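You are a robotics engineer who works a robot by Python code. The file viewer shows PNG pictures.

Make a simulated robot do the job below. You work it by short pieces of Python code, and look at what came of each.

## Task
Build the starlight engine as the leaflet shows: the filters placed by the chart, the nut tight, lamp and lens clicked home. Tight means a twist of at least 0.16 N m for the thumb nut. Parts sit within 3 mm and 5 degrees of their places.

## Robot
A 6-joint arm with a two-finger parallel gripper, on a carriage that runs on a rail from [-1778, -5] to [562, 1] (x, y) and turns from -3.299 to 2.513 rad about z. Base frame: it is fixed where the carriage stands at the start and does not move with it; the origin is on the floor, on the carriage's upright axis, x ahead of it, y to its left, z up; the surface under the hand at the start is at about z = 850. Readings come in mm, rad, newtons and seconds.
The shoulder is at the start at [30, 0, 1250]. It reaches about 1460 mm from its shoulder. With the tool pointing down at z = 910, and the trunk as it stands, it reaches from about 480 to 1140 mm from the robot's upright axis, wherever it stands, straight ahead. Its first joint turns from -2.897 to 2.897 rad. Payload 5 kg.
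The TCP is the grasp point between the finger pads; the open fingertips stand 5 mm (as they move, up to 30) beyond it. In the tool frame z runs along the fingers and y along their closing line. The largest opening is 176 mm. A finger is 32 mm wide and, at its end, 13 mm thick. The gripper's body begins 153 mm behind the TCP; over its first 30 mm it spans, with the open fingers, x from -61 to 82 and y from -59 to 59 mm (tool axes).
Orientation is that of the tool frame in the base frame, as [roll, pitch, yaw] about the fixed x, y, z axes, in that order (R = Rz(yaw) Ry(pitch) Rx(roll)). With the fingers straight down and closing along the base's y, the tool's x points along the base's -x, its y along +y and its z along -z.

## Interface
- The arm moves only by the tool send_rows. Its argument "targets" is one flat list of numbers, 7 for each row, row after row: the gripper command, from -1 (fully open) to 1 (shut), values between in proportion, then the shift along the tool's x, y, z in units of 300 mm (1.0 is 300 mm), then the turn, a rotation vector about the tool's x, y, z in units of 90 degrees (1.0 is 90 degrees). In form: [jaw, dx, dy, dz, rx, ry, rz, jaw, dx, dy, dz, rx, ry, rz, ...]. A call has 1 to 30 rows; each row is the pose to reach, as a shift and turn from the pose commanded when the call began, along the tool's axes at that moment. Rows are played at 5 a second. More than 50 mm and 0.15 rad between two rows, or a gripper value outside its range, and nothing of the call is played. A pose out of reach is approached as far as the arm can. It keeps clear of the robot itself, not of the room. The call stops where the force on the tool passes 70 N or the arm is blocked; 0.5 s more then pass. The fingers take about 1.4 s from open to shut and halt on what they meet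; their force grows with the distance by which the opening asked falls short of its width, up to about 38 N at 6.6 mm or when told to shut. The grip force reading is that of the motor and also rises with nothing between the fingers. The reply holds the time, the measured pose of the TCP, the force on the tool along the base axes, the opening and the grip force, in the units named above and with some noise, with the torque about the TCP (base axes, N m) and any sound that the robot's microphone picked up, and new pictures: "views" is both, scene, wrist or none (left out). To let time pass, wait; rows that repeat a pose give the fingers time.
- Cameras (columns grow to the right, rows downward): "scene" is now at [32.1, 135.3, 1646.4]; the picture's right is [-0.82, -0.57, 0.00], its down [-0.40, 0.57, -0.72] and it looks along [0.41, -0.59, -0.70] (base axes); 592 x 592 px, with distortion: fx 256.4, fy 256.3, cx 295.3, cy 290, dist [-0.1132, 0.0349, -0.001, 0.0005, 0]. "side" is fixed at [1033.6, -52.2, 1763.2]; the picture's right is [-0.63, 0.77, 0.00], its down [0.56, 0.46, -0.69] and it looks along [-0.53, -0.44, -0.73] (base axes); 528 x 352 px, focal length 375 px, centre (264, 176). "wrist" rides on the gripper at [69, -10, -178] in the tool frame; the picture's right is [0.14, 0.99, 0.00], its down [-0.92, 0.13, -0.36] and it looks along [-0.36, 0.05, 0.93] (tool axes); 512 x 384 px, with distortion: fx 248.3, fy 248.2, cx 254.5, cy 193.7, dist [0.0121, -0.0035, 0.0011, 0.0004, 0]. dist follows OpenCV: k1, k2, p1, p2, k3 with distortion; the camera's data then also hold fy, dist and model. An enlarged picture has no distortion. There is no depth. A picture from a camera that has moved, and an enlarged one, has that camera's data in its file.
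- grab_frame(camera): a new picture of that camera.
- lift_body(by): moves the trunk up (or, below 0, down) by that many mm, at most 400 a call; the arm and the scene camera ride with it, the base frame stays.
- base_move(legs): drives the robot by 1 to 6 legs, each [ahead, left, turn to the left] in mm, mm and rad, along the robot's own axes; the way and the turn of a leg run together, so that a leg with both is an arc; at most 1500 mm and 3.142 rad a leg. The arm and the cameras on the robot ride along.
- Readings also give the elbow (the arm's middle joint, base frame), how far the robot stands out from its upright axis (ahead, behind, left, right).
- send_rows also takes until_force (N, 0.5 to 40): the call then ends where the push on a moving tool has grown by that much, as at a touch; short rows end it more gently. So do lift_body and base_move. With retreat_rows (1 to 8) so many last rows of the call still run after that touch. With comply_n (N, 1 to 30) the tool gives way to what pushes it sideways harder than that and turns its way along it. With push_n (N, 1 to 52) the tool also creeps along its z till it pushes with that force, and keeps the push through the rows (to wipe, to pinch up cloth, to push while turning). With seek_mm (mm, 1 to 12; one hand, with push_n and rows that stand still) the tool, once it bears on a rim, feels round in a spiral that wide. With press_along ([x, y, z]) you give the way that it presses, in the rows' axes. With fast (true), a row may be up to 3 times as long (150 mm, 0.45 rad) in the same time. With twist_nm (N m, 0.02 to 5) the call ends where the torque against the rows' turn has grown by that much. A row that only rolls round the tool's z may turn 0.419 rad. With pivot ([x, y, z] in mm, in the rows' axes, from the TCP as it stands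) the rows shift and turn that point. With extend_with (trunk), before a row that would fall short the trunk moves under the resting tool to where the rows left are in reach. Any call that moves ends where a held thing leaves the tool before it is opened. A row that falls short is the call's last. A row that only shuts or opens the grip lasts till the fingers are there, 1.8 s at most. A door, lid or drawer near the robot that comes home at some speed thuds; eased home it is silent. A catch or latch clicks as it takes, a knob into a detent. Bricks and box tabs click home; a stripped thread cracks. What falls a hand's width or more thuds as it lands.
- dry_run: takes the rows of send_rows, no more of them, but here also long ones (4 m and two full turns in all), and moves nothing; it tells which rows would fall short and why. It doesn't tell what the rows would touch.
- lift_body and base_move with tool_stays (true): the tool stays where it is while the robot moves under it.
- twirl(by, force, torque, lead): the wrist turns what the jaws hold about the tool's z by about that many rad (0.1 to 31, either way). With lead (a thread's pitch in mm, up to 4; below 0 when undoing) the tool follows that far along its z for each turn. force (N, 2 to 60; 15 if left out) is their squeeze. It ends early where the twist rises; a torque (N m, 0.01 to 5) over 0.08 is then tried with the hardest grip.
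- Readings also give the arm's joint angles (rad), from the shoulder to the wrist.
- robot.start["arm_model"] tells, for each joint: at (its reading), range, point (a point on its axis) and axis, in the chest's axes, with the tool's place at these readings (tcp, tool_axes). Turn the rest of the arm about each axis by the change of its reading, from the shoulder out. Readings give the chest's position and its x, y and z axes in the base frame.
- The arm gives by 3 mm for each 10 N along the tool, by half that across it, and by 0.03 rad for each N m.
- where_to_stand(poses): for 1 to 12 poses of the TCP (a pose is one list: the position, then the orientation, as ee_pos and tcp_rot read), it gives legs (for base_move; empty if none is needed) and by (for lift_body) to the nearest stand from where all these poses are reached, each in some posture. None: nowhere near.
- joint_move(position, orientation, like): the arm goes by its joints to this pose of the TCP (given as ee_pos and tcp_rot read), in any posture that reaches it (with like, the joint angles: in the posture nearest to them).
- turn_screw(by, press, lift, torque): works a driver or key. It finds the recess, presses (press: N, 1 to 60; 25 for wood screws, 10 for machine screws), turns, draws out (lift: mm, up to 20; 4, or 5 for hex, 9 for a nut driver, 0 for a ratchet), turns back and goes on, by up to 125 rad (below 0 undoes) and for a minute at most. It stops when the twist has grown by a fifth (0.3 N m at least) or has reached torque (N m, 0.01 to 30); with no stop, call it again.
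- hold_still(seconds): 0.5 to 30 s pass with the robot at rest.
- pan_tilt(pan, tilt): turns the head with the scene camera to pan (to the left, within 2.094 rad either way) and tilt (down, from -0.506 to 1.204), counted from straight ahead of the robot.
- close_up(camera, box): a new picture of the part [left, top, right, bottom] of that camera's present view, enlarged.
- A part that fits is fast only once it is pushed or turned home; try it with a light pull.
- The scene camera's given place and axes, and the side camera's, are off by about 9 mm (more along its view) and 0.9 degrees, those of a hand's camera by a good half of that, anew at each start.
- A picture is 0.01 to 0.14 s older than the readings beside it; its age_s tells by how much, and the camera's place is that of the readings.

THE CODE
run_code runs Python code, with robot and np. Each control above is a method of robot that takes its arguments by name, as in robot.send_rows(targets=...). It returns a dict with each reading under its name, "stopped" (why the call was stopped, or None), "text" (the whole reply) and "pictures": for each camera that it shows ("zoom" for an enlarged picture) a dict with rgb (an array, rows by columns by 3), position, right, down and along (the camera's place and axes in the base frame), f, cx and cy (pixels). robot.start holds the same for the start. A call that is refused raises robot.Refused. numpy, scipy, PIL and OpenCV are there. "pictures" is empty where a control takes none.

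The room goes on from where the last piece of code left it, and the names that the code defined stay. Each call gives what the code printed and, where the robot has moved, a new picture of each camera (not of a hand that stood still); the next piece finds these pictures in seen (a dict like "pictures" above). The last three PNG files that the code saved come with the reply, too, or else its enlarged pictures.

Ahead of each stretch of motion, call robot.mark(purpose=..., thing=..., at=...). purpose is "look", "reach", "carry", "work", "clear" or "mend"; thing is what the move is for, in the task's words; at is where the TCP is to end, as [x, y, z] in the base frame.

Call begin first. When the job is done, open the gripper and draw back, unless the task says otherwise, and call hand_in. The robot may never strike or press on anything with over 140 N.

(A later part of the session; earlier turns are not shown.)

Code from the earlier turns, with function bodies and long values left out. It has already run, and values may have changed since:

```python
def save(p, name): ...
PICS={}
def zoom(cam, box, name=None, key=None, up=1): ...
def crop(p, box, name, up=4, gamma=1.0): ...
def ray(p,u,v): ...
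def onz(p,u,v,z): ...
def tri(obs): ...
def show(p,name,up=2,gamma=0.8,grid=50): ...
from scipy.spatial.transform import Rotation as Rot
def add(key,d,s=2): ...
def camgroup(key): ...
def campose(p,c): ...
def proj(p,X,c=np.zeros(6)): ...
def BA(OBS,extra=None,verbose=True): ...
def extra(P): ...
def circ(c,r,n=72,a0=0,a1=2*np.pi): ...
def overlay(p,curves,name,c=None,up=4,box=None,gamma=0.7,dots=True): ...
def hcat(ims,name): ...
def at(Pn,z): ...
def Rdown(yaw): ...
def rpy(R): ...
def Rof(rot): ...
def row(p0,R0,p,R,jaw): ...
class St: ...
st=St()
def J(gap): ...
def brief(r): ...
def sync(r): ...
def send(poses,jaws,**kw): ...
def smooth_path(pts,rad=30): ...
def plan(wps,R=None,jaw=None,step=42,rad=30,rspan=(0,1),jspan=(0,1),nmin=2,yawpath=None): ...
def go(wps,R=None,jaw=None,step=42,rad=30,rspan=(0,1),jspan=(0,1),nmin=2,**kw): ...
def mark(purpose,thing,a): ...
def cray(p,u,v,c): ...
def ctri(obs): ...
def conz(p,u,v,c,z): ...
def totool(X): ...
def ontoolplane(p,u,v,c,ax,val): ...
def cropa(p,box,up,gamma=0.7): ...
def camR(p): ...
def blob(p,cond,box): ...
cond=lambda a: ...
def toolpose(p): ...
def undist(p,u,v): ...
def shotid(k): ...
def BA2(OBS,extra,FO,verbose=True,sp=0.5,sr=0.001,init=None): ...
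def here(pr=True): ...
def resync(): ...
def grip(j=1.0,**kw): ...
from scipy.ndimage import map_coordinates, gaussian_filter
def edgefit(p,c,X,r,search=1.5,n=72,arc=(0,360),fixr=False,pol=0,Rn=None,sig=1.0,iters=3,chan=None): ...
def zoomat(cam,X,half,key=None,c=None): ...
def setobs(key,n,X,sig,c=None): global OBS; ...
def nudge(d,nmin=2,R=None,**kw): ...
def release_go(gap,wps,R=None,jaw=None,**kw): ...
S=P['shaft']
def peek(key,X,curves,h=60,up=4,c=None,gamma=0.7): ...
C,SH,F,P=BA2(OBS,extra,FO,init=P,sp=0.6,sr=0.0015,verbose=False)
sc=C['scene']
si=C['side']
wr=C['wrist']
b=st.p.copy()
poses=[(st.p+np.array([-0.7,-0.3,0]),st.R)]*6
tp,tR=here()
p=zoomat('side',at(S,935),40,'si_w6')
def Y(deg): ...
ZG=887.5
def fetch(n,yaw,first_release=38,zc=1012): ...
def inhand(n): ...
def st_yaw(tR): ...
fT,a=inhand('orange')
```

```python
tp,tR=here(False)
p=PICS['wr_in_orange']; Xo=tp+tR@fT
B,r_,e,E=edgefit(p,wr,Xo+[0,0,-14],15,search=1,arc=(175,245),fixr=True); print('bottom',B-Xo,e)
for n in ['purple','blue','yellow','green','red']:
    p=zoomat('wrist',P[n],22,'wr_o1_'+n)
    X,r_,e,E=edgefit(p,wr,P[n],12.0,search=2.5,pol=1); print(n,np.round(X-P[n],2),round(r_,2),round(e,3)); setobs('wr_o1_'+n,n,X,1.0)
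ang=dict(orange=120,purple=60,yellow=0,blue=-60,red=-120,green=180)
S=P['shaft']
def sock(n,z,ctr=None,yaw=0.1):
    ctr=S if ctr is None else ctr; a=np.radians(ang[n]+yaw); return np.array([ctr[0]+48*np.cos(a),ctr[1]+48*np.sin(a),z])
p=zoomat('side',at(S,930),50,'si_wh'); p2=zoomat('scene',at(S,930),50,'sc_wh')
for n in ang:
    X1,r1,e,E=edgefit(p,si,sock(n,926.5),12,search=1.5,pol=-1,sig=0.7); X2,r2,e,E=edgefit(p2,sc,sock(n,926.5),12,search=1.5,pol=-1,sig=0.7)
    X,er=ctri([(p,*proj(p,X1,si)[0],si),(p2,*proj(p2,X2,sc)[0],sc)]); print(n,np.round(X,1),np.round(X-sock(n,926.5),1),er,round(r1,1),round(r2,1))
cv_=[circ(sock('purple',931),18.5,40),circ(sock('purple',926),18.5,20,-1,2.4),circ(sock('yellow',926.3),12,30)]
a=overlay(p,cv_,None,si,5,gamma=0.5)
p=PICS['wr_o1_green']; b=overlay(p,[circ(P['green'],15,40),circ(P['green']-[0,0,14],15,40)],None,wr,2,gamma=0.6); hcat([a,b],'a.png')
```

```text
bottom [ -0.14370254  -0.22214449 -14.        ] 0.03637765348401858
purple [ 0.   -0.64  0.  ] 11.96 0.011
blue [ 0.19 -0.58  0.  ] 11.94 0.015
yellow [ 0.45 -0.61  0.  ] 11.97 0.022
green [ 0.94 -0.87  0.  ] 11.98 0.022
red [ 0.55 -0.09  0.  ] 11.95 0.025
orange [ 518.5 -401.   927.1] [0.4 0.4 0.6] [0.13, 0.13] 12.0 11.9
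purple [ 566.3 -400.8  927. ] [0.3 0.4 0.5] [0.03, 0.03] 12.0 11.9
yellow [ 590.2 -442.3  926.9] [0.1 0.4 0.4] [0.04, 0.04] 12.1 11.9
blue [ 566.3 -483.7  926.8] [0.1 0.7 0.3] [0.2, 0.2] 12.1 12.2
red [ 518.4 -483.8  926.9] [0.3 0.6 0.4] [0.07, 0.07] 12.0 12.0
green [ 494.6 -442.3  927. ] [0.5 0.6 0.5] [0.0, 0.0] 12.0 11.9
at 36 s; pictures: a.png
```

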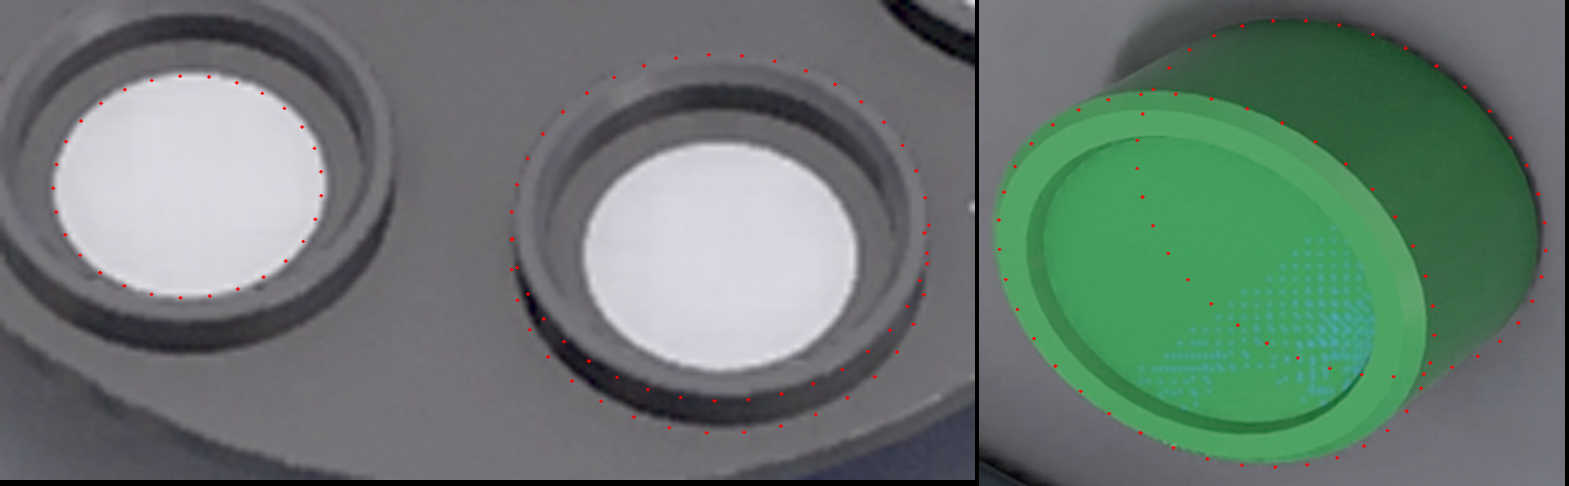

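```python
WC=np.array([542.4,-442.3,926.9])
def resync2():
    tp,tR=here(False); e=np.array(st.last['ee_pos'])+np.array([-0.6,0.9,1.0])
    st.p=0.5*(tp+e); st.R=tR
def carry(n,yaw,fT,zc=1018,hov=11):
    T=sock(n,926.9,WC); Rg=Y(yaw)
    seat=T+np.array([0,0,14])-Rg@fT
    resync2(); b=st.p.copy()
    mark('carry',n+' filter',seat)
    dv=seat[:2]-b[:2]; u=dv/np.linalg.norm(dv)
    return go([at(b,930),at(b[:2]+u*min(40,np.linalg.norm(dv)*0.15),zc),at(seat,zc+4),seat+[0,0,hov]],Rg,step=38,rad=36,rspan=(0.12,0.8))
def aim(n,fT,others):
    tp,tR=here(); yw=st_yaw(tR); T=sock(n,926.9,WC)
    p=zoomat('wrist',tp+tR@np.array([0,0,28]),24,'wr_aim')
    X,r_,e,E=edgefit(p,wr,tp+tR@fT,12.0,search=1.5,pol=1,arc=[(yw-55,yw+55),(yw+125,yw+235)],iters=4)
    print('filter top',np.round(X,2),round(r_,2),round(e,3),'in hand',np.round(tR.T@(X-tp),2))
    Xb=X+tR@np.array([0,0,14]); offs=[]; ims=[]
    for m in others:
        q=zoomat('wrist',sock(m,926.9,WC),22,'wr_aim2')
        W,r2,e2,E2=edgefit(q,wr,sock(m,930.9,WC),16.7,search=1.3,pol=1,iters=4); print(' ',m,'socket',np.round(W-sock(m,930.9,WC),2),round(r2,2),round(e2,3)); offs.append(W-sock(m,930.9,WC))
        ims.append(overlay(q,[E2],None,wr,1,box=(76,12,436,372),gamma=0.5))
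    q=zoomat('wrist',S,12,'wr_aim3'); W,r2,e2,E2=edgefit(q,wr,S,3,search=1.2,iters=4); print('  tip',np.round(W-S,2),round(r2,2),round(e2,3))
    ims.append(overlay(q,[E2],None,wr,2,box=(196,132,316,252),gamma=0.6))
    off=np.mean(offs,0) if offs else W-S
    Tt=T+[off[0],off[1],0]
    ims.insert(0,overlay(p,[E,circ(at(Tt,930.9),18.2,50)],None,wr,1,box=(56,0,456,384),gamma=0.6))
    hcat(ims,'a.png')
    d=Tt-Xb; print('to go',np.round(d,2)); return d
r=carry('orange',30,fT)
d=aim('orange',fT,['green','purple'])
```

```text
t 38.9 pos [520.8, -402.1, 968.8] rot [-3.139, 0.002, -2.624] F [-0.1, -0.4, -0.8] T [-0.01, 0.01, 0.03] gap 30.0 gf 17.9 stopped: None
    {'joint angles': [0.686, 0.667, 0.0, 2.143, -0.002, 0.326, -1.203], "joints allow a turn about the tool's z of": [4.189, -1.745]} chest [-0.7, -0.6, 1250.4]
here [ 520.34 -400.8   970.63] tilt/yaw mrad [ -4.4  -0.7 517.1]
filter top [ 520.07 -401.08  951.12] 11.94 0.017 in hand [ 0.37 -0.03 19.51]
  green socket [1.28 0.17 0.  ] 16.85 0.017
  purple socket [ 0.37 -0.27  0.  ] 15.87 0.233
  tip [0.57 0.28 0.  ] 3.92 0.036
to go [ -0.94   0.32 -10.22]
at 39 s; pictures: scene, wrist, side, a.png
```

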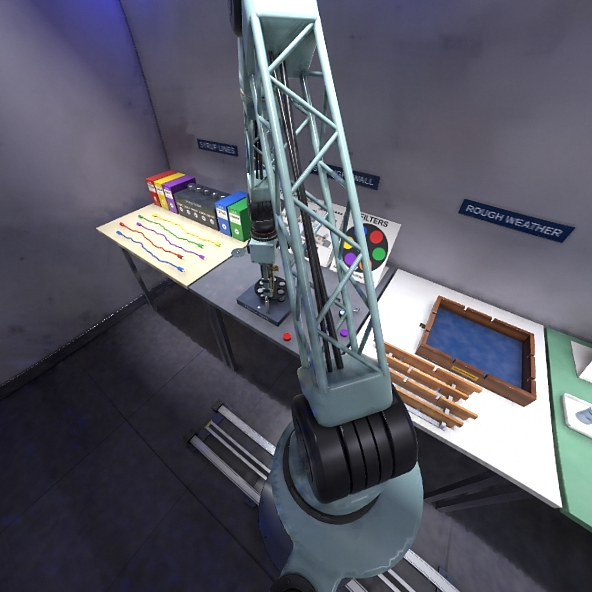

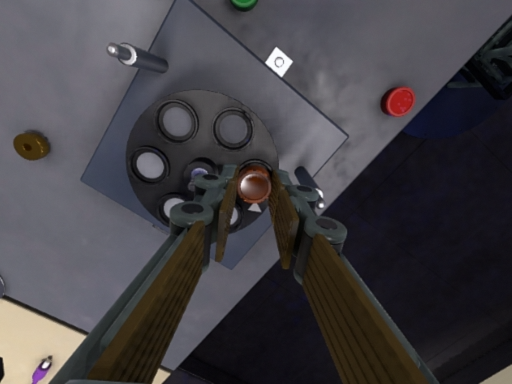

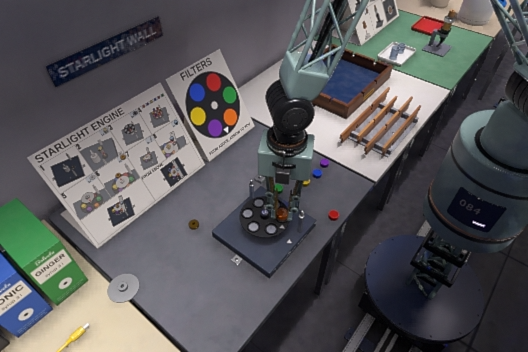

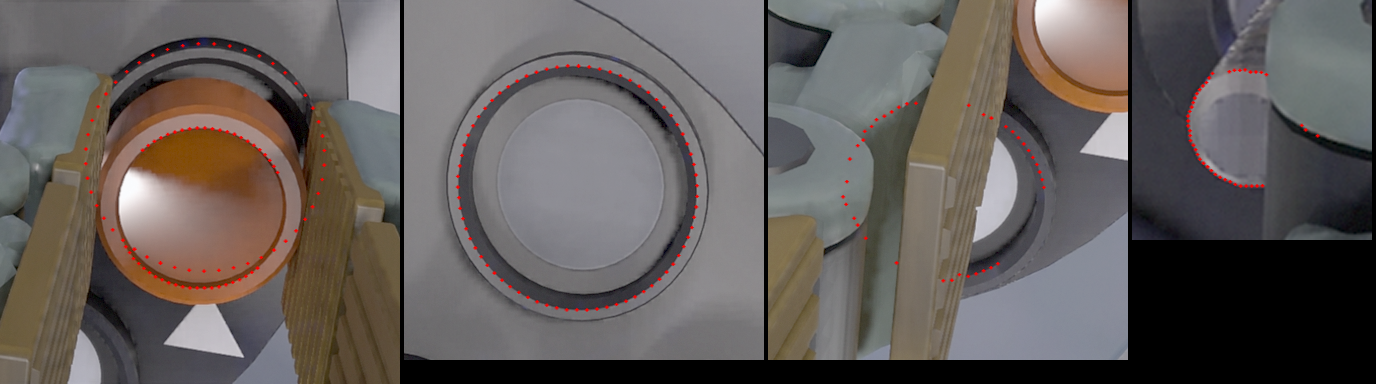

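```python
def seatdown(d,extra=2.5,f=4):
    b=st.p.copy(); D=-d[2]+extra; n=int(np.ceil(D/4.0))
    poses=[(b+np.array([d[0],d[1],-D*(i+1)/n]),st.R) for i in range(n)]
    r=send(poses,[st.jaw]*n,until_force=f); return r
def look_seat(n):
    tp,tR=here(); T=sock(n,935,WC)
    p=zoomat('wrist',tp+tR@np.array([0,0,28]),24,'wr_seat'); a=overlay(p,[],None,wr,1,box=(56,0,456,384),gamma=0.6)
    p=zoomat('side',T,20,'si_seat'); b=peek('si_seat',T,[],64,3,si,0.6)
    p=zoomat('scene',T,20,'sc_seat'); c=peek('sc_seat',T,[],64,3,sc,0.6)
    hcat([a,b,c],'a.png')
r=seatdown(np.array([-0.45,0.55,-10.2]))
look_seat('orange')
```

```text
t 40.3 pos [519.4, -400.4, 963.0] rot [-3.139, 0.0, -2.626] F [0.7, -1.1, 0.0] T [-0.03, 0.03, -0.02] gap 30.0 gf 17.6 stopped: stopped in row 4: the force on the tool changed by as much as was asked; the commanded pose now lies on the row's line, as far along as the tool got
    {'joint angles': [0.684, 0.677, 0.0, 2.147, -0.003, 0.314, -1.199], "joints allow a turn about the tool's z of": [4.189, -1.745], 'stopped in row 4': "the force on the tool changed by as much as was asked; the commanded pose now lies on the row's line, as far along as the tool got"} chest [-0.6, -0.6, 1250.4]
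here [ 520.92 -399.35  963.48] tilt/yaw mrad [ -2.7  -0.7 516. ]
si_seat origin 199 112 up 3
sc_seat origin 234 231 up 3
at 40 s; pictures: scene, wrist, side, a.png
```

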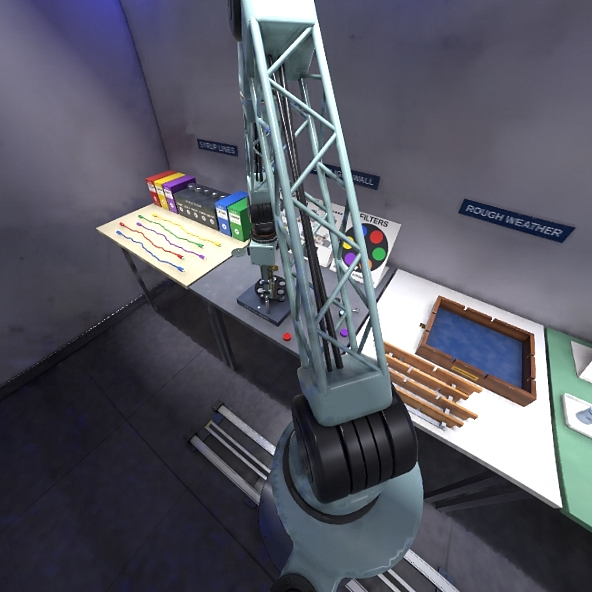

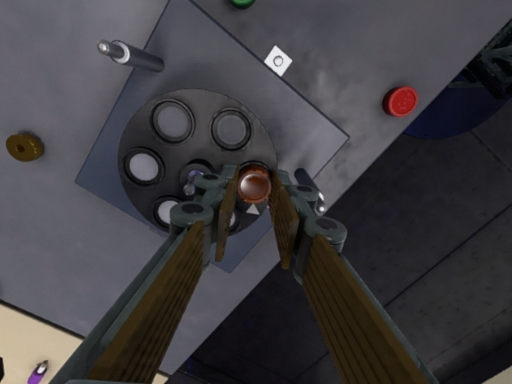

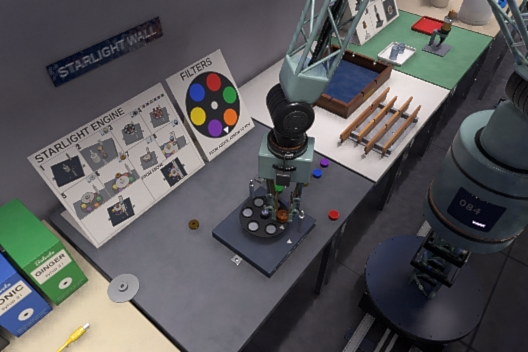

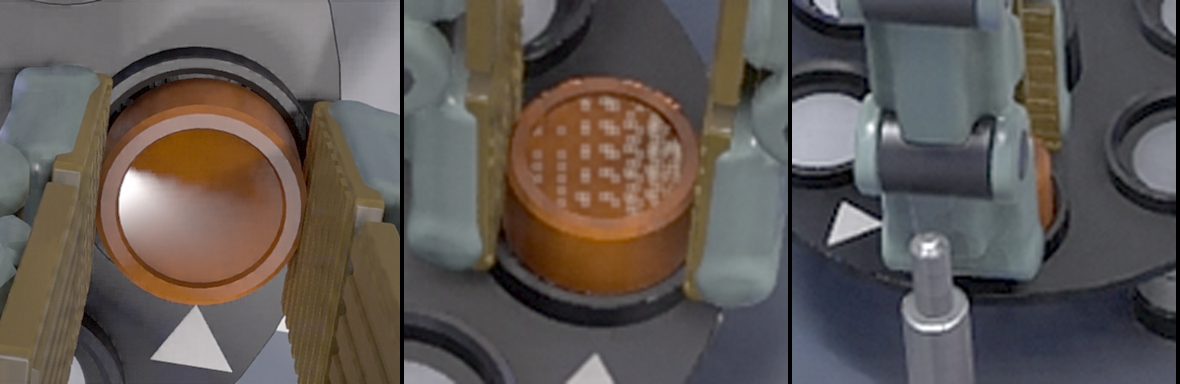

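```python
d=aim('orange',fT,['green'])
tp,tR=here(False); yw=st_yaw(tR)
W,r2,e2,E2=edgefit(PICS['wr_aim'],wr,tp+tR@(fT+[0,0,13])+[-0.5,-0.8,0],16.85,search=0.8,pol=1,arc=(yw+135,yw+225),fixr=True,iters=4); print(W,e2,tp+tR@(fT+[0,0,14]))
```

```text
here [ 520.92 -399.35  963.48] tilt/yaw mrad [ -2.7  -0.7 516. ]
filter top [ 520.64 -399.61  943.97] 11.94 0.017 in hand [ 0.37 -0.03 19.51]
  green socket [0.99 0.52 0.  ] 17.72 0.085
  tip [1.51 0.16 0.  ] 3.73 0.087
to go [-1.34 -0.62 -3.07]
[ 520.92384924 -400.17233716  930.96728511] 0.016406326620080854 [ 520.66159687 -399.64395061  929.96728891]
at 40 s; pictures: a.png
```

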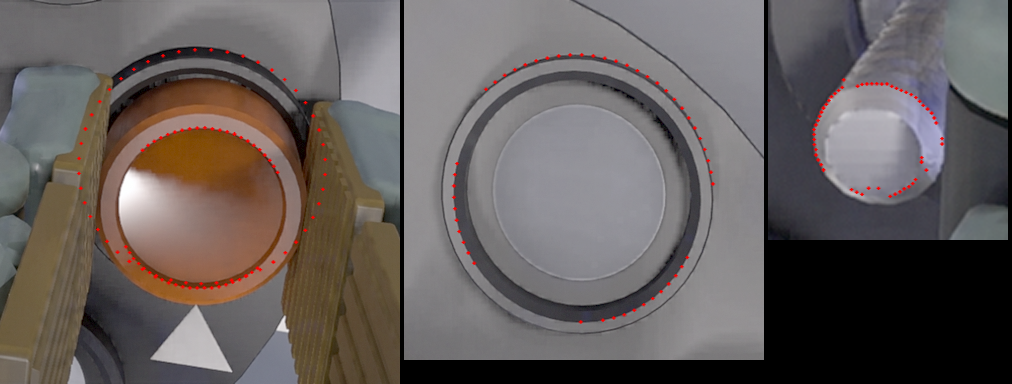

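```python
def coarse(p,c,X,r,pol=1,rng=3.0,arc=(0,360),n=60,chan=None):
    img=gaussian_filter(np.asarray(p['rgb']).astype(float),(1,1,0)); img=img.sum(2)*pol if chan is None else img@np.array(chan,float)
    arcs=arc if isinstance(arc,list) else [arc]
    t=np.concatenate([np.radians(np.linspace(a,b,max(3,int(n*(b-a)/360)),endpoint=False)) for a,b in arcs]); D=np.stack([np.cos(t),np.sin(t),0*t],1)
    g=np.arange(-rng,rng+.01,0.15); G=np.stack([*np.meshgrid(g,g),np.zeros((len(g),len(g)))],-1).reshape(-1,3)
    def samp(rr):
        uv=proj(p,(np.array(X)+G[:,None,:]+D[None]*rr).reshape(-1,3),c)-0.5
        return map_coordinates(img,[uv[:,1],uv[:,0]],order=1,mode='nearest').reshape(len(G),-1)
    s=np.tanh((samp(r+0.3)-samp(r-0.3))/40).mean(1); i=s.argmax(); return np.array(X)+G[i],s[i]
def aim(n,fT,others):
    tp,tR=here(); yw=st_yaw(tR); T=sock(n,926.9,WC)
    p=zoomat('wrist',tp+tR@np.array([0,0,28]),24,'wr_aim'); arcs=[(yw-55,yw+55),(yw+125,yw+235)]
    X,_=coarse(p,wr,tp+tR@fT,12,1,1.5,arcs); X,r_,e,E=edgefit(p,wr,X,12.0,search=0.5,pol=1,arc=arcs)
    print('filter top',np.round(X,2),round(r_,2),round(e,3),'in hand',np.round(tR.T@(X-tp),2))
    Xb=X+tR@np.array([0,0,14]); offs=[]; ims=[]
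    for m,kind in others:
        z,rr=(930.9,16.85) if kind=='s' else (940.9,12.0)
        q=zoomat('wrist',sock(m,z,WC),22,'wr_aim2')
        W,s_=coarse(q,wr,sock(m,z,WC),rr,1); W,r2,e2,E2=edgefit(q,wr,W,rr,search=0.5,pol=1); print(' ',m,kind,np.round(W-sock(m,z,WC),2),round(r2,2),round(e2,3),round(s_,2)); offs.append(W-sock(m,z,WC))
        ims.append(overlay(q,[E2],None,wr,1,box=(76,12,436,372),gamma=0.5))
    off=np.mean(offs,0); Tt=T+[off[0],off[1],0]
    W,r2,e2,E2=edgefit(p,wr,at(Tt,930.9),16.85,search=0.9,pol=1,arc=(yw+135,yw+225),fixr=True); print('  own near arc',np.round(W-at(T,930.9),2),round(e2,3))
    ims.insert(0,overlay(p,[E,E2],None,wr,1,box=(56,0,456,384),gamma=0.6))
    hcat(ims,'a.png')
    d=Tt-Xb; print('to go',np.round(d,2),' by own arc',np.round(W-Xb,2)[:2]); return d
d=aim('orange',fT,[('green','s'),('red','s')])
resync()
r=send([(st.p+np.array([0.1,-0.4,0]),st.R)]*4,[st.jaw]*4,push_n=5)
look_seat('orange')
```

```text
here [ 520.92 -399.35  963.48] tilt/yaw mrad [ -2.7  -0.7 516. ]
filter top [ 520.64 -399.61  943.97] 11.94 0.014 in hand [ 0.37 -0.03 19.51]
  green s [2.15 0.78 0.  ] 16.83 0.038 1.0
  red s [ 2.2  -0.08  0.  ] 17.09 0.075 0.89
  own near arc [2.61 0.61 0.  ] 0.019
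to go [-0.16 -0.78 -3.07]  by own arc [ 0.28 -0.52]
t 41.5 pos [519.7, -400.3, 961.0] rot [-3.134, 0.0, -2.626] F [1.9, -1.3, 1.1] T [-0.11, -0.08, -0.01] gap 30.0 gf 17.9 stopped: None
    {'mean force': [0.54, -0.94, 2.54], 'joint angles': [0.684, 0.681, 0.0, 2.149, -0.007, 0.305, -1.194], "joints allow a turn about the tool's z of": [4.189, -1.745]} chest [-0.7, -0.5, 1250.4]
here [ 519.63 -398.97  960.86] tilt/yaw mrad [ -6.1  -1.8 516.3]
si_seat origin 199 112 up 3
sc_seat origin 234 231 up 3
at 42 s; pictures: scene, wrist, side, a.png
```

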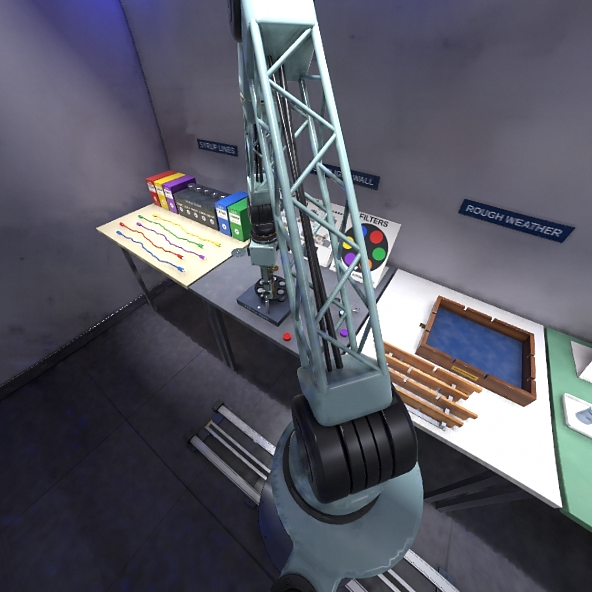

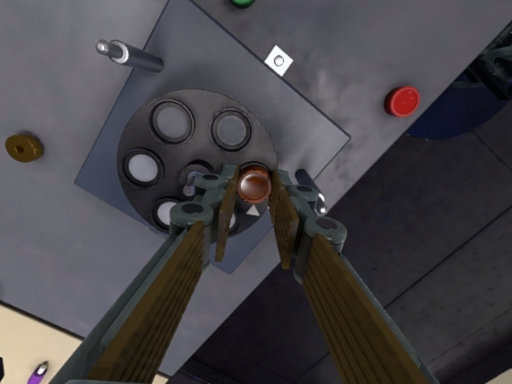

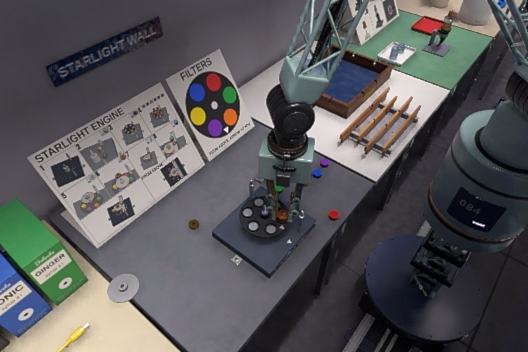

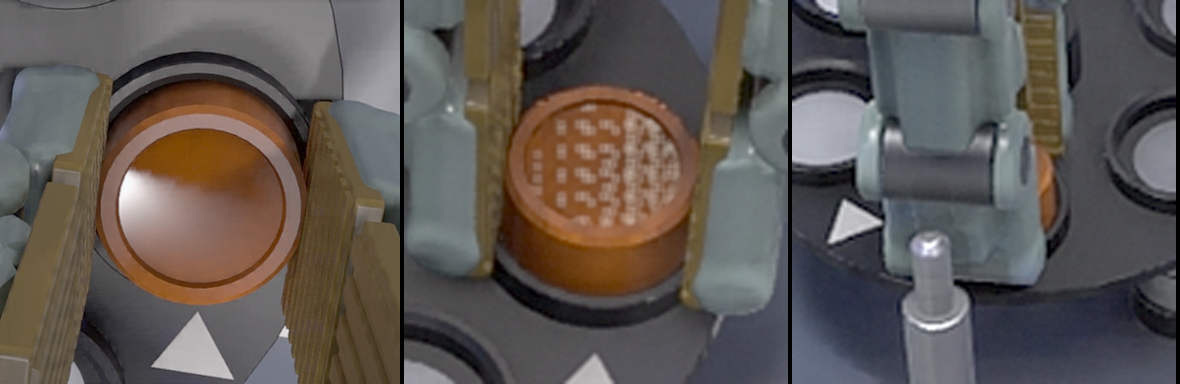

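```python
ZG=888.5
def fetch(n,yaw,first_release=37,zc=1012):
    X=P[n]; resync2(); st.p[2]-=0.8
    mark('clear',st.thing,at(st.p,zc-12))
    b=st.p.copy()
    release_go(first_release,[at(b,zc-12)],step=30)
    resync2(); b=st.p.copy()
    st.thing=n+' filter'
    mark('reach',st.thing,at(X,ZG))
    dv=X[:2]-b[:2]; u=dv/np.linalg.norm(dv)
    r=go([at(b[:2]+u*8,zc+6),at(X[:2]-u*min(25,0.15*np.linalg.norm(dv)),zc),at(X,940),at(X,ZG)],Y(yaw),J(43),step=40,rad=45,rspan=(0.1,0.75),jspan=(0.2,0.5))
    tp,tR=here()
    r=grip(J(25.5))
    return r
def inhand(n):
    tp,tR=here(False); yw=st_yaw(tR); arcs=[(yw-55,yw+55),(yw+125,yw+235)]
    p=zoomat('wrist',tp+tR@np.array([0,0,21]),20,'wr_in_'+n)
    X,s_=coarse(p,wr,at(tp,866.4),12,1,4,arcs); X,r_,e,E=edgefit(p,wr,X,12.0,search=0.5,pol=1,arc=arcs)
    T=tR.T@(X-tp); print(n,'in hand',np.round(T,2),'r',round(r_,2),round(e,3))
    return T,overlay(p,[E],None,wr,1,box=(56,0,456,384))
def check_filters(ns):
    p=zoomat('side',at(S,935),50,'si_wh'); p2=zoomat('scene',at(S,935),50,'sc_wh')
    cv_=[circ(sock(n,940.9,WC),12,24) for n in ns]
    return [overlay(p,cv_,None,si,2,box=(114,46,414,306),gamma=0.6),overlay(p2,cv_,None,sc,2,box=(186,196,406,396),gamma=0.6)]
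r=fetch('purple',0)
fT,a=inhand('purple'); hcat([a]+check_filters(['orange']),'a.png')
```

```text
t 42.8 pos [518.9, -399.2, 999.5] rot [-3.133, 0.0, -2.616] F [0.4, 0.2, -0.4] T [0.06, 0.0, 0.01] gap 36.6 gf 0.0 stopped: None
    {'joint angles': [0.686, 0.62, 0.0, 2.143, -0.007, 0.37, -1.204], "joints allow a turn about the tool's z of": [4.189, -1.745]} chest [-0.6, -0.7, 1250.4]
t 46.3 pos [205.9, -455.9, 890.1] rot [3.133, -0.004, 3.14] F [0.3, 0.0, -0.7] T [0.04, -0.02, -0.03] gap 42.1 gf 0.0 stopped: None
    {'joint angles': [1.203, 0.75, 0.0, 2.456, 0.014, -0.056, -1.215], "joints allow a turn about the tool's z of": [4.363, -1.92]} chest [-0.8, -0.3, 1250.4]
here [ 205.25 -453.8   891.09] tilt/yaw mrad [ 6.   5.4 -1.6]
t 46.8 pos [206.0, -455.6, 890.3] rot [3.133, -0.004, 3.14] F [0.7, -0.2, -0.4] T [0.02, 0.0, -0.01] gap 29.8 gf 13.8 stopped: None
    {'mean force': [0.01, -0.5, 0.41], 'joint angles': [1.201, 0.749, 0.0, 2.456, 0.017, -0.056, -1.218], "joints allow a turn about the tool's z of": [4.363, -1.92]} chest [-0.7, -0.4, 1250.4]
purple in hand [-8.500e-01 -1.000e-02  2.477e+01] r 11.95 0.015
at 47 s; pictures: scene, wrist, side, a.png
```

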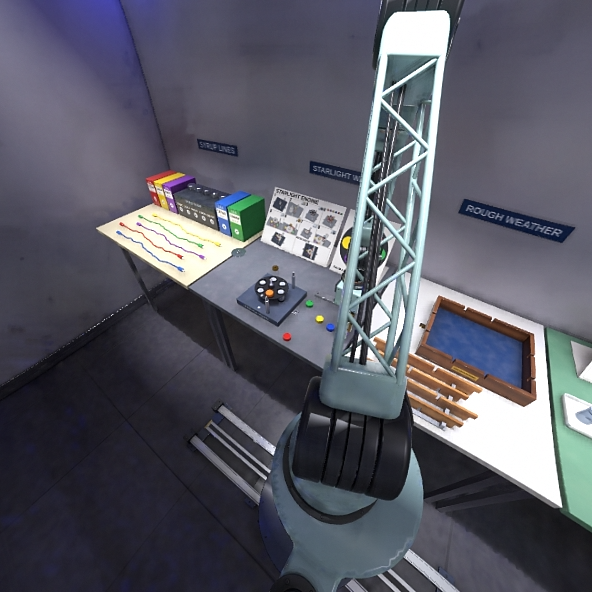

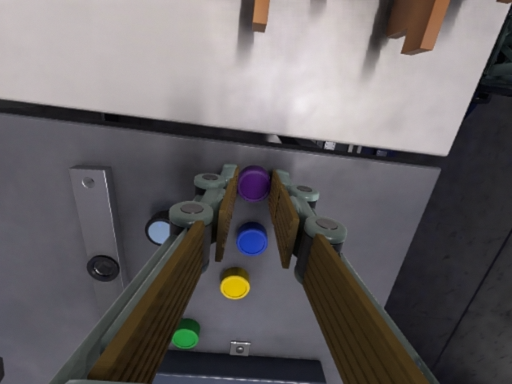

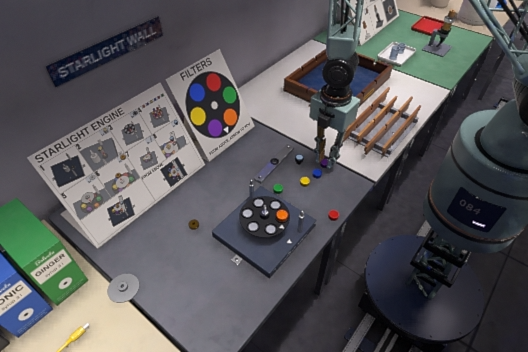

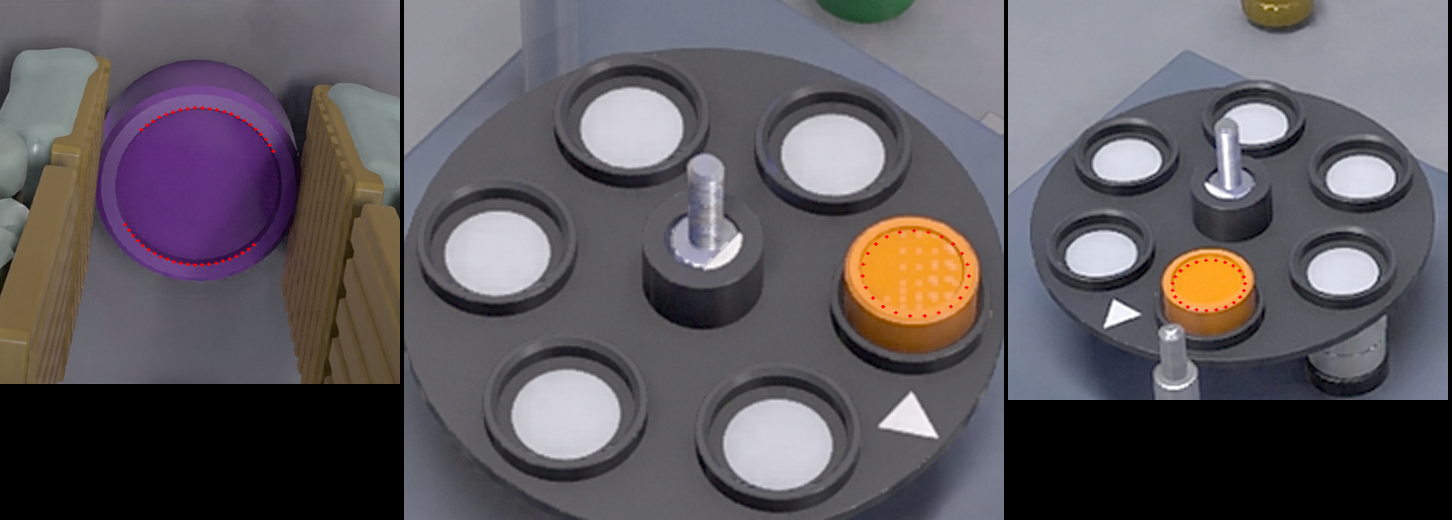

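```python
p=zoomat('side',at(P['purple'],865),20,'si_pu'); a=peek('si_pu',at(P['purple'],865),[],60,6,si,0.6)
p=zoomat('wrist',at(P['purple'],865),14,'wr_pu'); b=overlay(p,[],None,wr,2,box=(56,20,456,364),gamma=0.5); hcat([a,b],'a.png')
```

```text
si_pu origin 203 116 up 6
at 47 s; pictures: a.png
```

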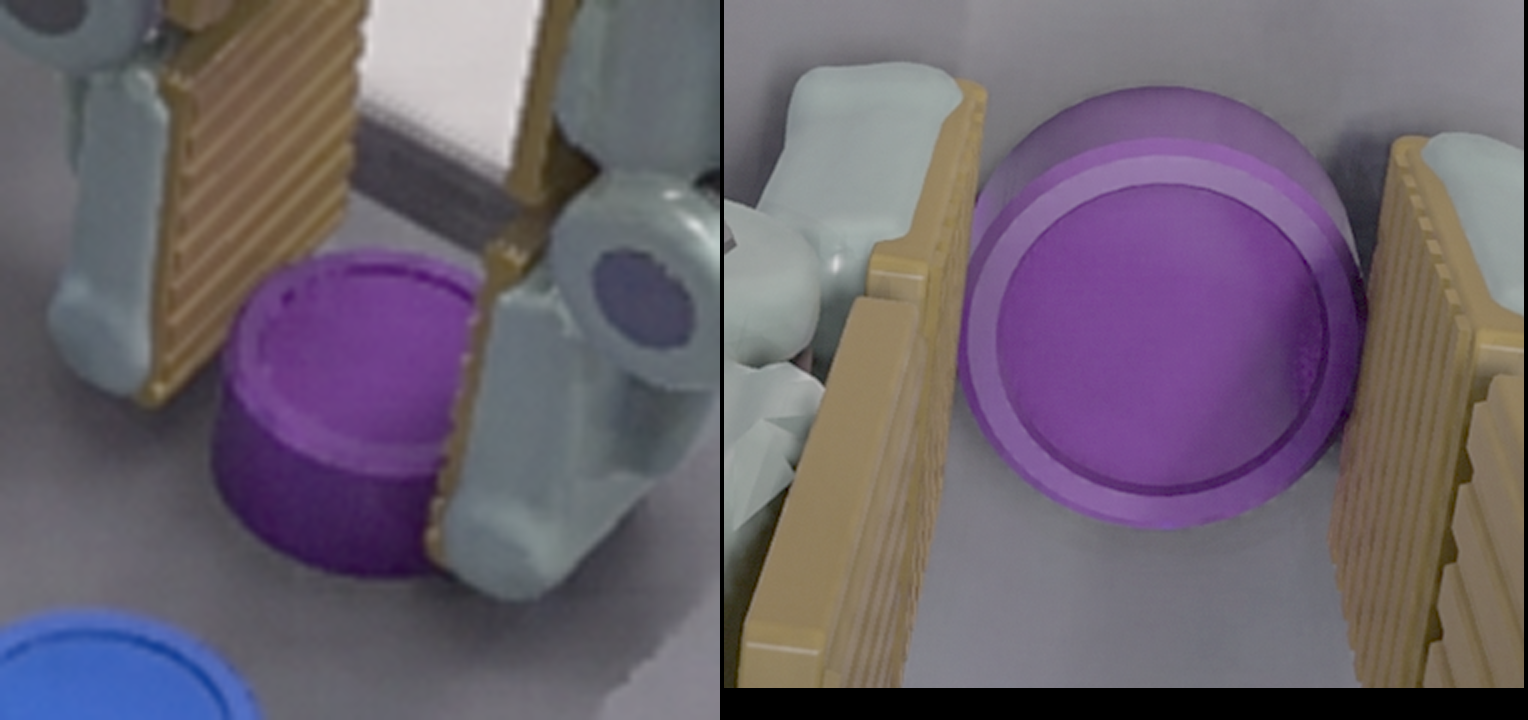

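```python
st.R=Rot.from_rotvec([0.005,0.006,-0.002]).as_matrix()@Y(0)
def resync2(k=0.25):
    tp,tR=here(False); e=np.array(st.last['ee_pos'])+np.array([-0.4,1.0,0.9])
    st.p=0.5*(tp+e); st.R=Rot.from_rotvec(k*Rot.from_matrix(tR@st.R.T).as_rotvec()).as_matrix()@st.R
def sync(r): st.p=np.array(r['ee_pos'],float)+np.array([-0.4,1.0,0.9])
def send(poses,jaws,**kw):
    t=[]
    for (p,R),j in zip(poses,jaws): t+=row(st.p,st.R,p,R,j)
    r=robot.send_rows(targets=[float(x) for x in t],**kw)
    st.last=r; st.log.append(r); st.jaw=jaws[-1]; st.p=np.array(poses[-1][0],float)
    if r['stopped'] or 'push_n' in kw or 'comply_n' in kw:
        sync(r)
        if np.linalg.norm(Rot.from_matrix(poses[-1][1]@st.R.T).as_rotvec())>0.02 and r['stopped']: st.R=Rof(r['tcp_rot'])
        else: st.R=poses[-1][1]
    else: st.R=poses[-1][1]
    brief(r); return r
def brief(r):
    print('t',r.get('clock'),'pos',r.get('ee_pos'),'rot',r.get('tcp_rot'),'F',r.get('contact_force'),'mF',r.get('mean force'),'T',r.get('torque'),'gap',r.get('finger_gap'),'gf',r.get('gripper_force'),'stopped:',(r.get('stopped') or '')[:90],'heard:',r.get('heard'))
    skip={'stopped','text','clock','ee_pos','tcp_rot','contact_force','torque','finger_gap','gripper_force','elbow','trunk travel left (down, up)','robot x, y, heading','stands out','chest position','chest axes','head pan, tilt','pictures','joint angles',"joints allow a turn about the tool's z of",'mean force','heard'}
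    ex={k:v for k,v in r.items() if k not in skip and not k.startswith('stopped in')}
    if ex: print('   ',ex)
resync2(0)
mark('mend','purple filter',at(P['purple'],887))
b=st.p.copy(); q=b+np.array([0.5,0,-4.0])
r=send([(b,st.R),(q,st.R),(q,st.R),(q,st.R)],[J(35),J(35),J(35),J(25.5)])
fT,a=inhand('purple')
if 18.5<fT[2]<22.8:
    r=carry('purple',-30,fT)
    d=aim('purple',fT,[('orange','f')])
```

```text
t 48.6 pos [205.6, -455.7, 886.5] rot [3.139, -0.01, 3.139] F [0.6, -0.6, -0.2] mF [-0.35, 0.09, 0.11] T [-0.01, 0.01, 0.05] gap 29.8 gf 16.6 stopped:  heard: None
purple in hand [-0.02 -0.11 19.97] r 11.89 0.015
t 52.4 pos [567.8, -403.5, 968.4] rot [-3.139, 0.006, 2.626] F [-0.1, -0.3, 0.1] mF None T [0.05, -0.02, -0.01] gap 29.8 gf 16.3 stopped:  heard: None
here [ 567.48 -401.58  968.12] tilt/yaw mrad [  -3.1   -2.8 -517.6]
filter top [ 567.57 -401.81  948.15] 11.91 0.019 in hand [-0.12 -0.11 19.97]
  orange f [ 1.37 -0.5   0.  ] 11.95 0.016 1.0
  own near arc [ 1.39 -0.92  0.  ] 0.014
to go [ 0.1   0.67 -7.25]  by own arc [0.12 0.25]
at 52 s; pictures: scene, wrist, side, a.png
```

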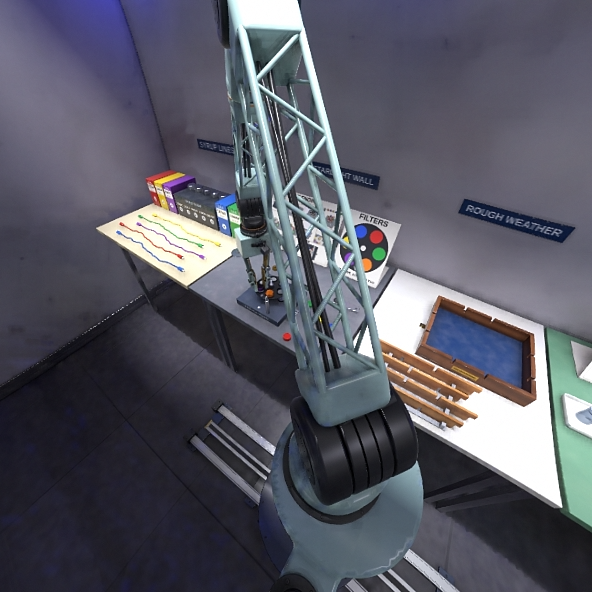

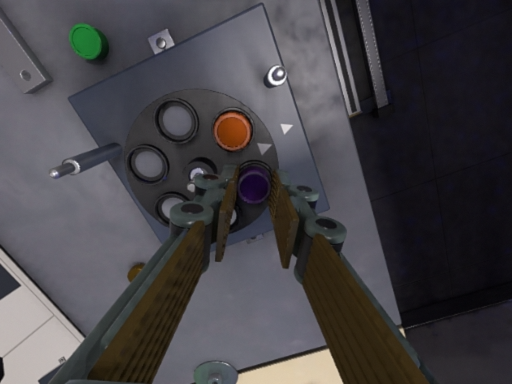

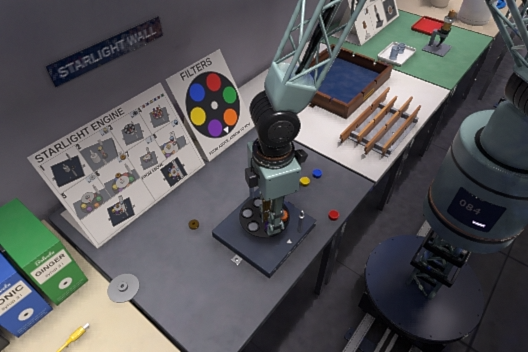

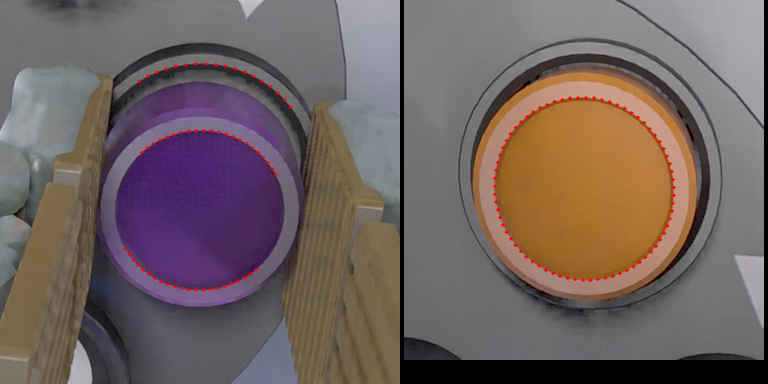

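```python
def setdown(d,f=5,rows=5,gain=0.6):
    s=np.array([d[0],d[1],0.])*gain
    if np.linalg.norm(s)<0.25: s*=0
    pre=max(0,-d[2]-6)
    poses=[(st.p+s+[0,0,-pre],st.R)]*rows
    return send(poses,[st.jaw]*rows,push_n=f)
r=setdown([0.1,0.25,-7.25])
look_seat('purple')
tp,tR=here(False); print('bottom z',(tp+tR@(fT+[0,0,14]))[2])
```

```text
t 53.8 pos [568.5, -402.7, 962.5] rot [-3.137, 0.004, 2.626] F [0.6, -1.3, 5.9] mF [0.1, -0.05, 1.08] T [-0.09, 0.06, 0.03] gap 29.8 gf 16.1 stopped:  heard: None
here [ 567.23 -400.83  961.85] tilt/yaw mrad [  -6.4   -5.7 -517.2]
si_seat origin 200 112 up 3
sc_seat origin 235 231 up 3
bottom z 927.8829095672747
at 54 s; pictures: scene, wrist, side, a.png
```

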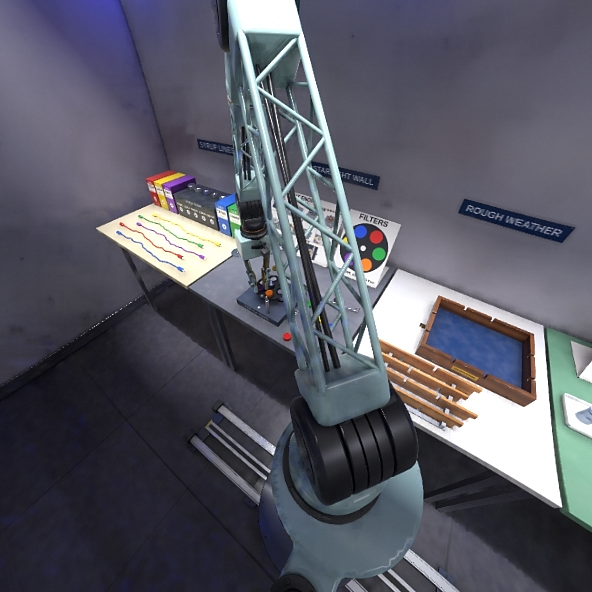

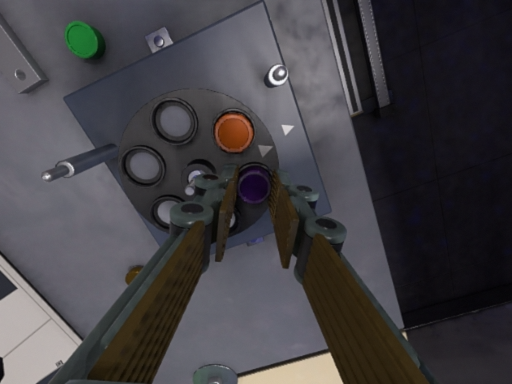

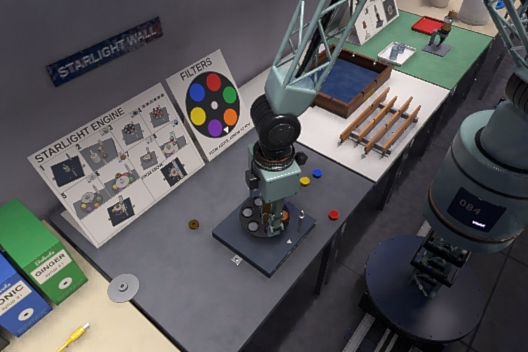

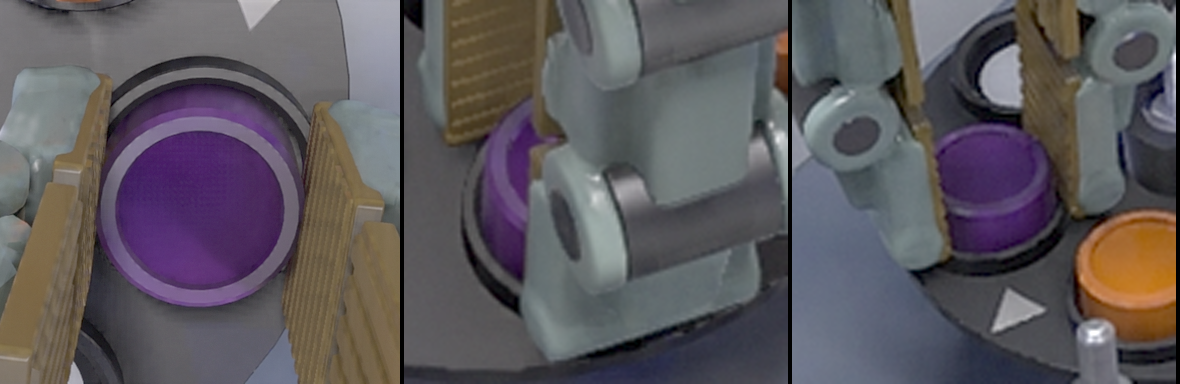

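```python
ZG=887.0
def fetch(n,yaw,first_release=37,zc=1012):
    X=P[n]; resync2(0); st.p[2]-=0.3*max(0,st.last['contact_force'][2])
    mark('clear',st.thing,at(st.p,zc-12))
    b=st.p.copy()
    release_go(first_release,[at(b,zc-12)],step=30)
    resync2(); b=st.p.copy()
    st.thing=n+' filter'
    mark('reach',st.thing,at(X,ZG))
    dv=X[:2]-b[:2]; u=dv/np.linalg.norm(dv)
    r=go([at(b[:2]+u*8,zc+6),at(X[:2]-u*min(25,0.15*np.linalg.norm(dv)),zc),at(X,940),at(X,ZG+0.5)],Y(yaw),J(43),step=40,rad=45,rspan=(0.1,0.75),jspan=(0.2,0.5))
    resync2(); print('at',np.round(st.p,1),'part',np.round(X,1))
    if st.p[2]>ZG+1.5:
        q=at(st.p,ZG); return send([(q,st.R),(q,st.R)],[J(38),J(25.5)])
    return grip(J(25.5))
def carry(n,yaw,fT,zc=1018,hov=11):
    T=sock(n,926.9,WC)+[0.8,0,0]; Rg=Y(yaw)
    seat=T+np.array([0,0,14])-Rg@fT
    resync2(0); b=st.p.copy()
    mark('carry',n+' filter',seat)
    dv=seat[:2]-b[:2]; u=dv/np.linalg.norm(dv)
    return go([at(b,930),at(b[:2]+u*min(40,np.linalg.norm(dv)*0.15),zc),at(seat,zc+4),seat+[0,0,hov]],Rg,step=38,rad=36,rspan=(0.12,0.8))
r=fetch('yellow',-55)
fT,a=inhand('yellow'); hcat([a]+check_filters(['orange','purple']),'b.png')
if 18<fT[2]<23.2 and abs(fT[0])<5 and 28<r['finger_gap']<31:
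    r=carry('yellow',-90,fT)
    d=aim('yellow',fT,[('purple','f')])
```

```text
t 55.9 pos [568.9, -402.7, 998.9] rot [-3.139, 0.002, 2.618] F [-0.6, 0.3, -0.6] mF None T [-0.02, -0.02, 0.01] gap 36.8 gf 0.0 stopped:  heard: None
t 58.5 pos [316.8, -461.6, 886.4] rot [3.14, 0.001, 2.186] F [-0.8, 0.3, -0.1] mF None T [-0.01, -0.02, -0.01] gap 42.6 gf 0.0 stopped:  heard: None
at [ 316.3 -460.5  887.2] part [ 318.  -459.3  866.6]
t 59.2 pos [316.9, -461.4, 886.7] rot [3.14, 0.001, 2.186] F [0.0, 0.0, 0.5] mF [-0.05, -0.04, 0.04] T [0.01, 0.0, -0.02] gap 29.6 gf 17.2 stopped:  heard: None
yellow in hand [ 0.62 -0.07 20.89] r 11.94 0.017
t 62.2 pos [593.2, -443.9, 973.3] rot [3.138, 0.001, 1.578] F [-0.2, 0.2, -0.6] mF None T [-0.03, -0.03, -0.02] gap 29.6 gf 16.8 stopped:  heard: None
here [ 592.69 -442.67  972.99] tilt/yaw mrad [ 2.2000e+00 -1.4000e+00 -1.5673e+03]
filter top [ 592.65 -442.04  952.09] 11.92 0.015 in hand [ 0.62 -0.08 20.89]
  purple f [ 0.95 -2.5   0.  ] 11.98 0.014 1.0
  own near arc [ 0.03 -2.87  0.  ] 0.028
to go [ -1.33  -2.69 -11.19]  by own arc [-2.25 -3.06]
at 62 s; pictures: scene, wrist, side, b.png, a.png
```

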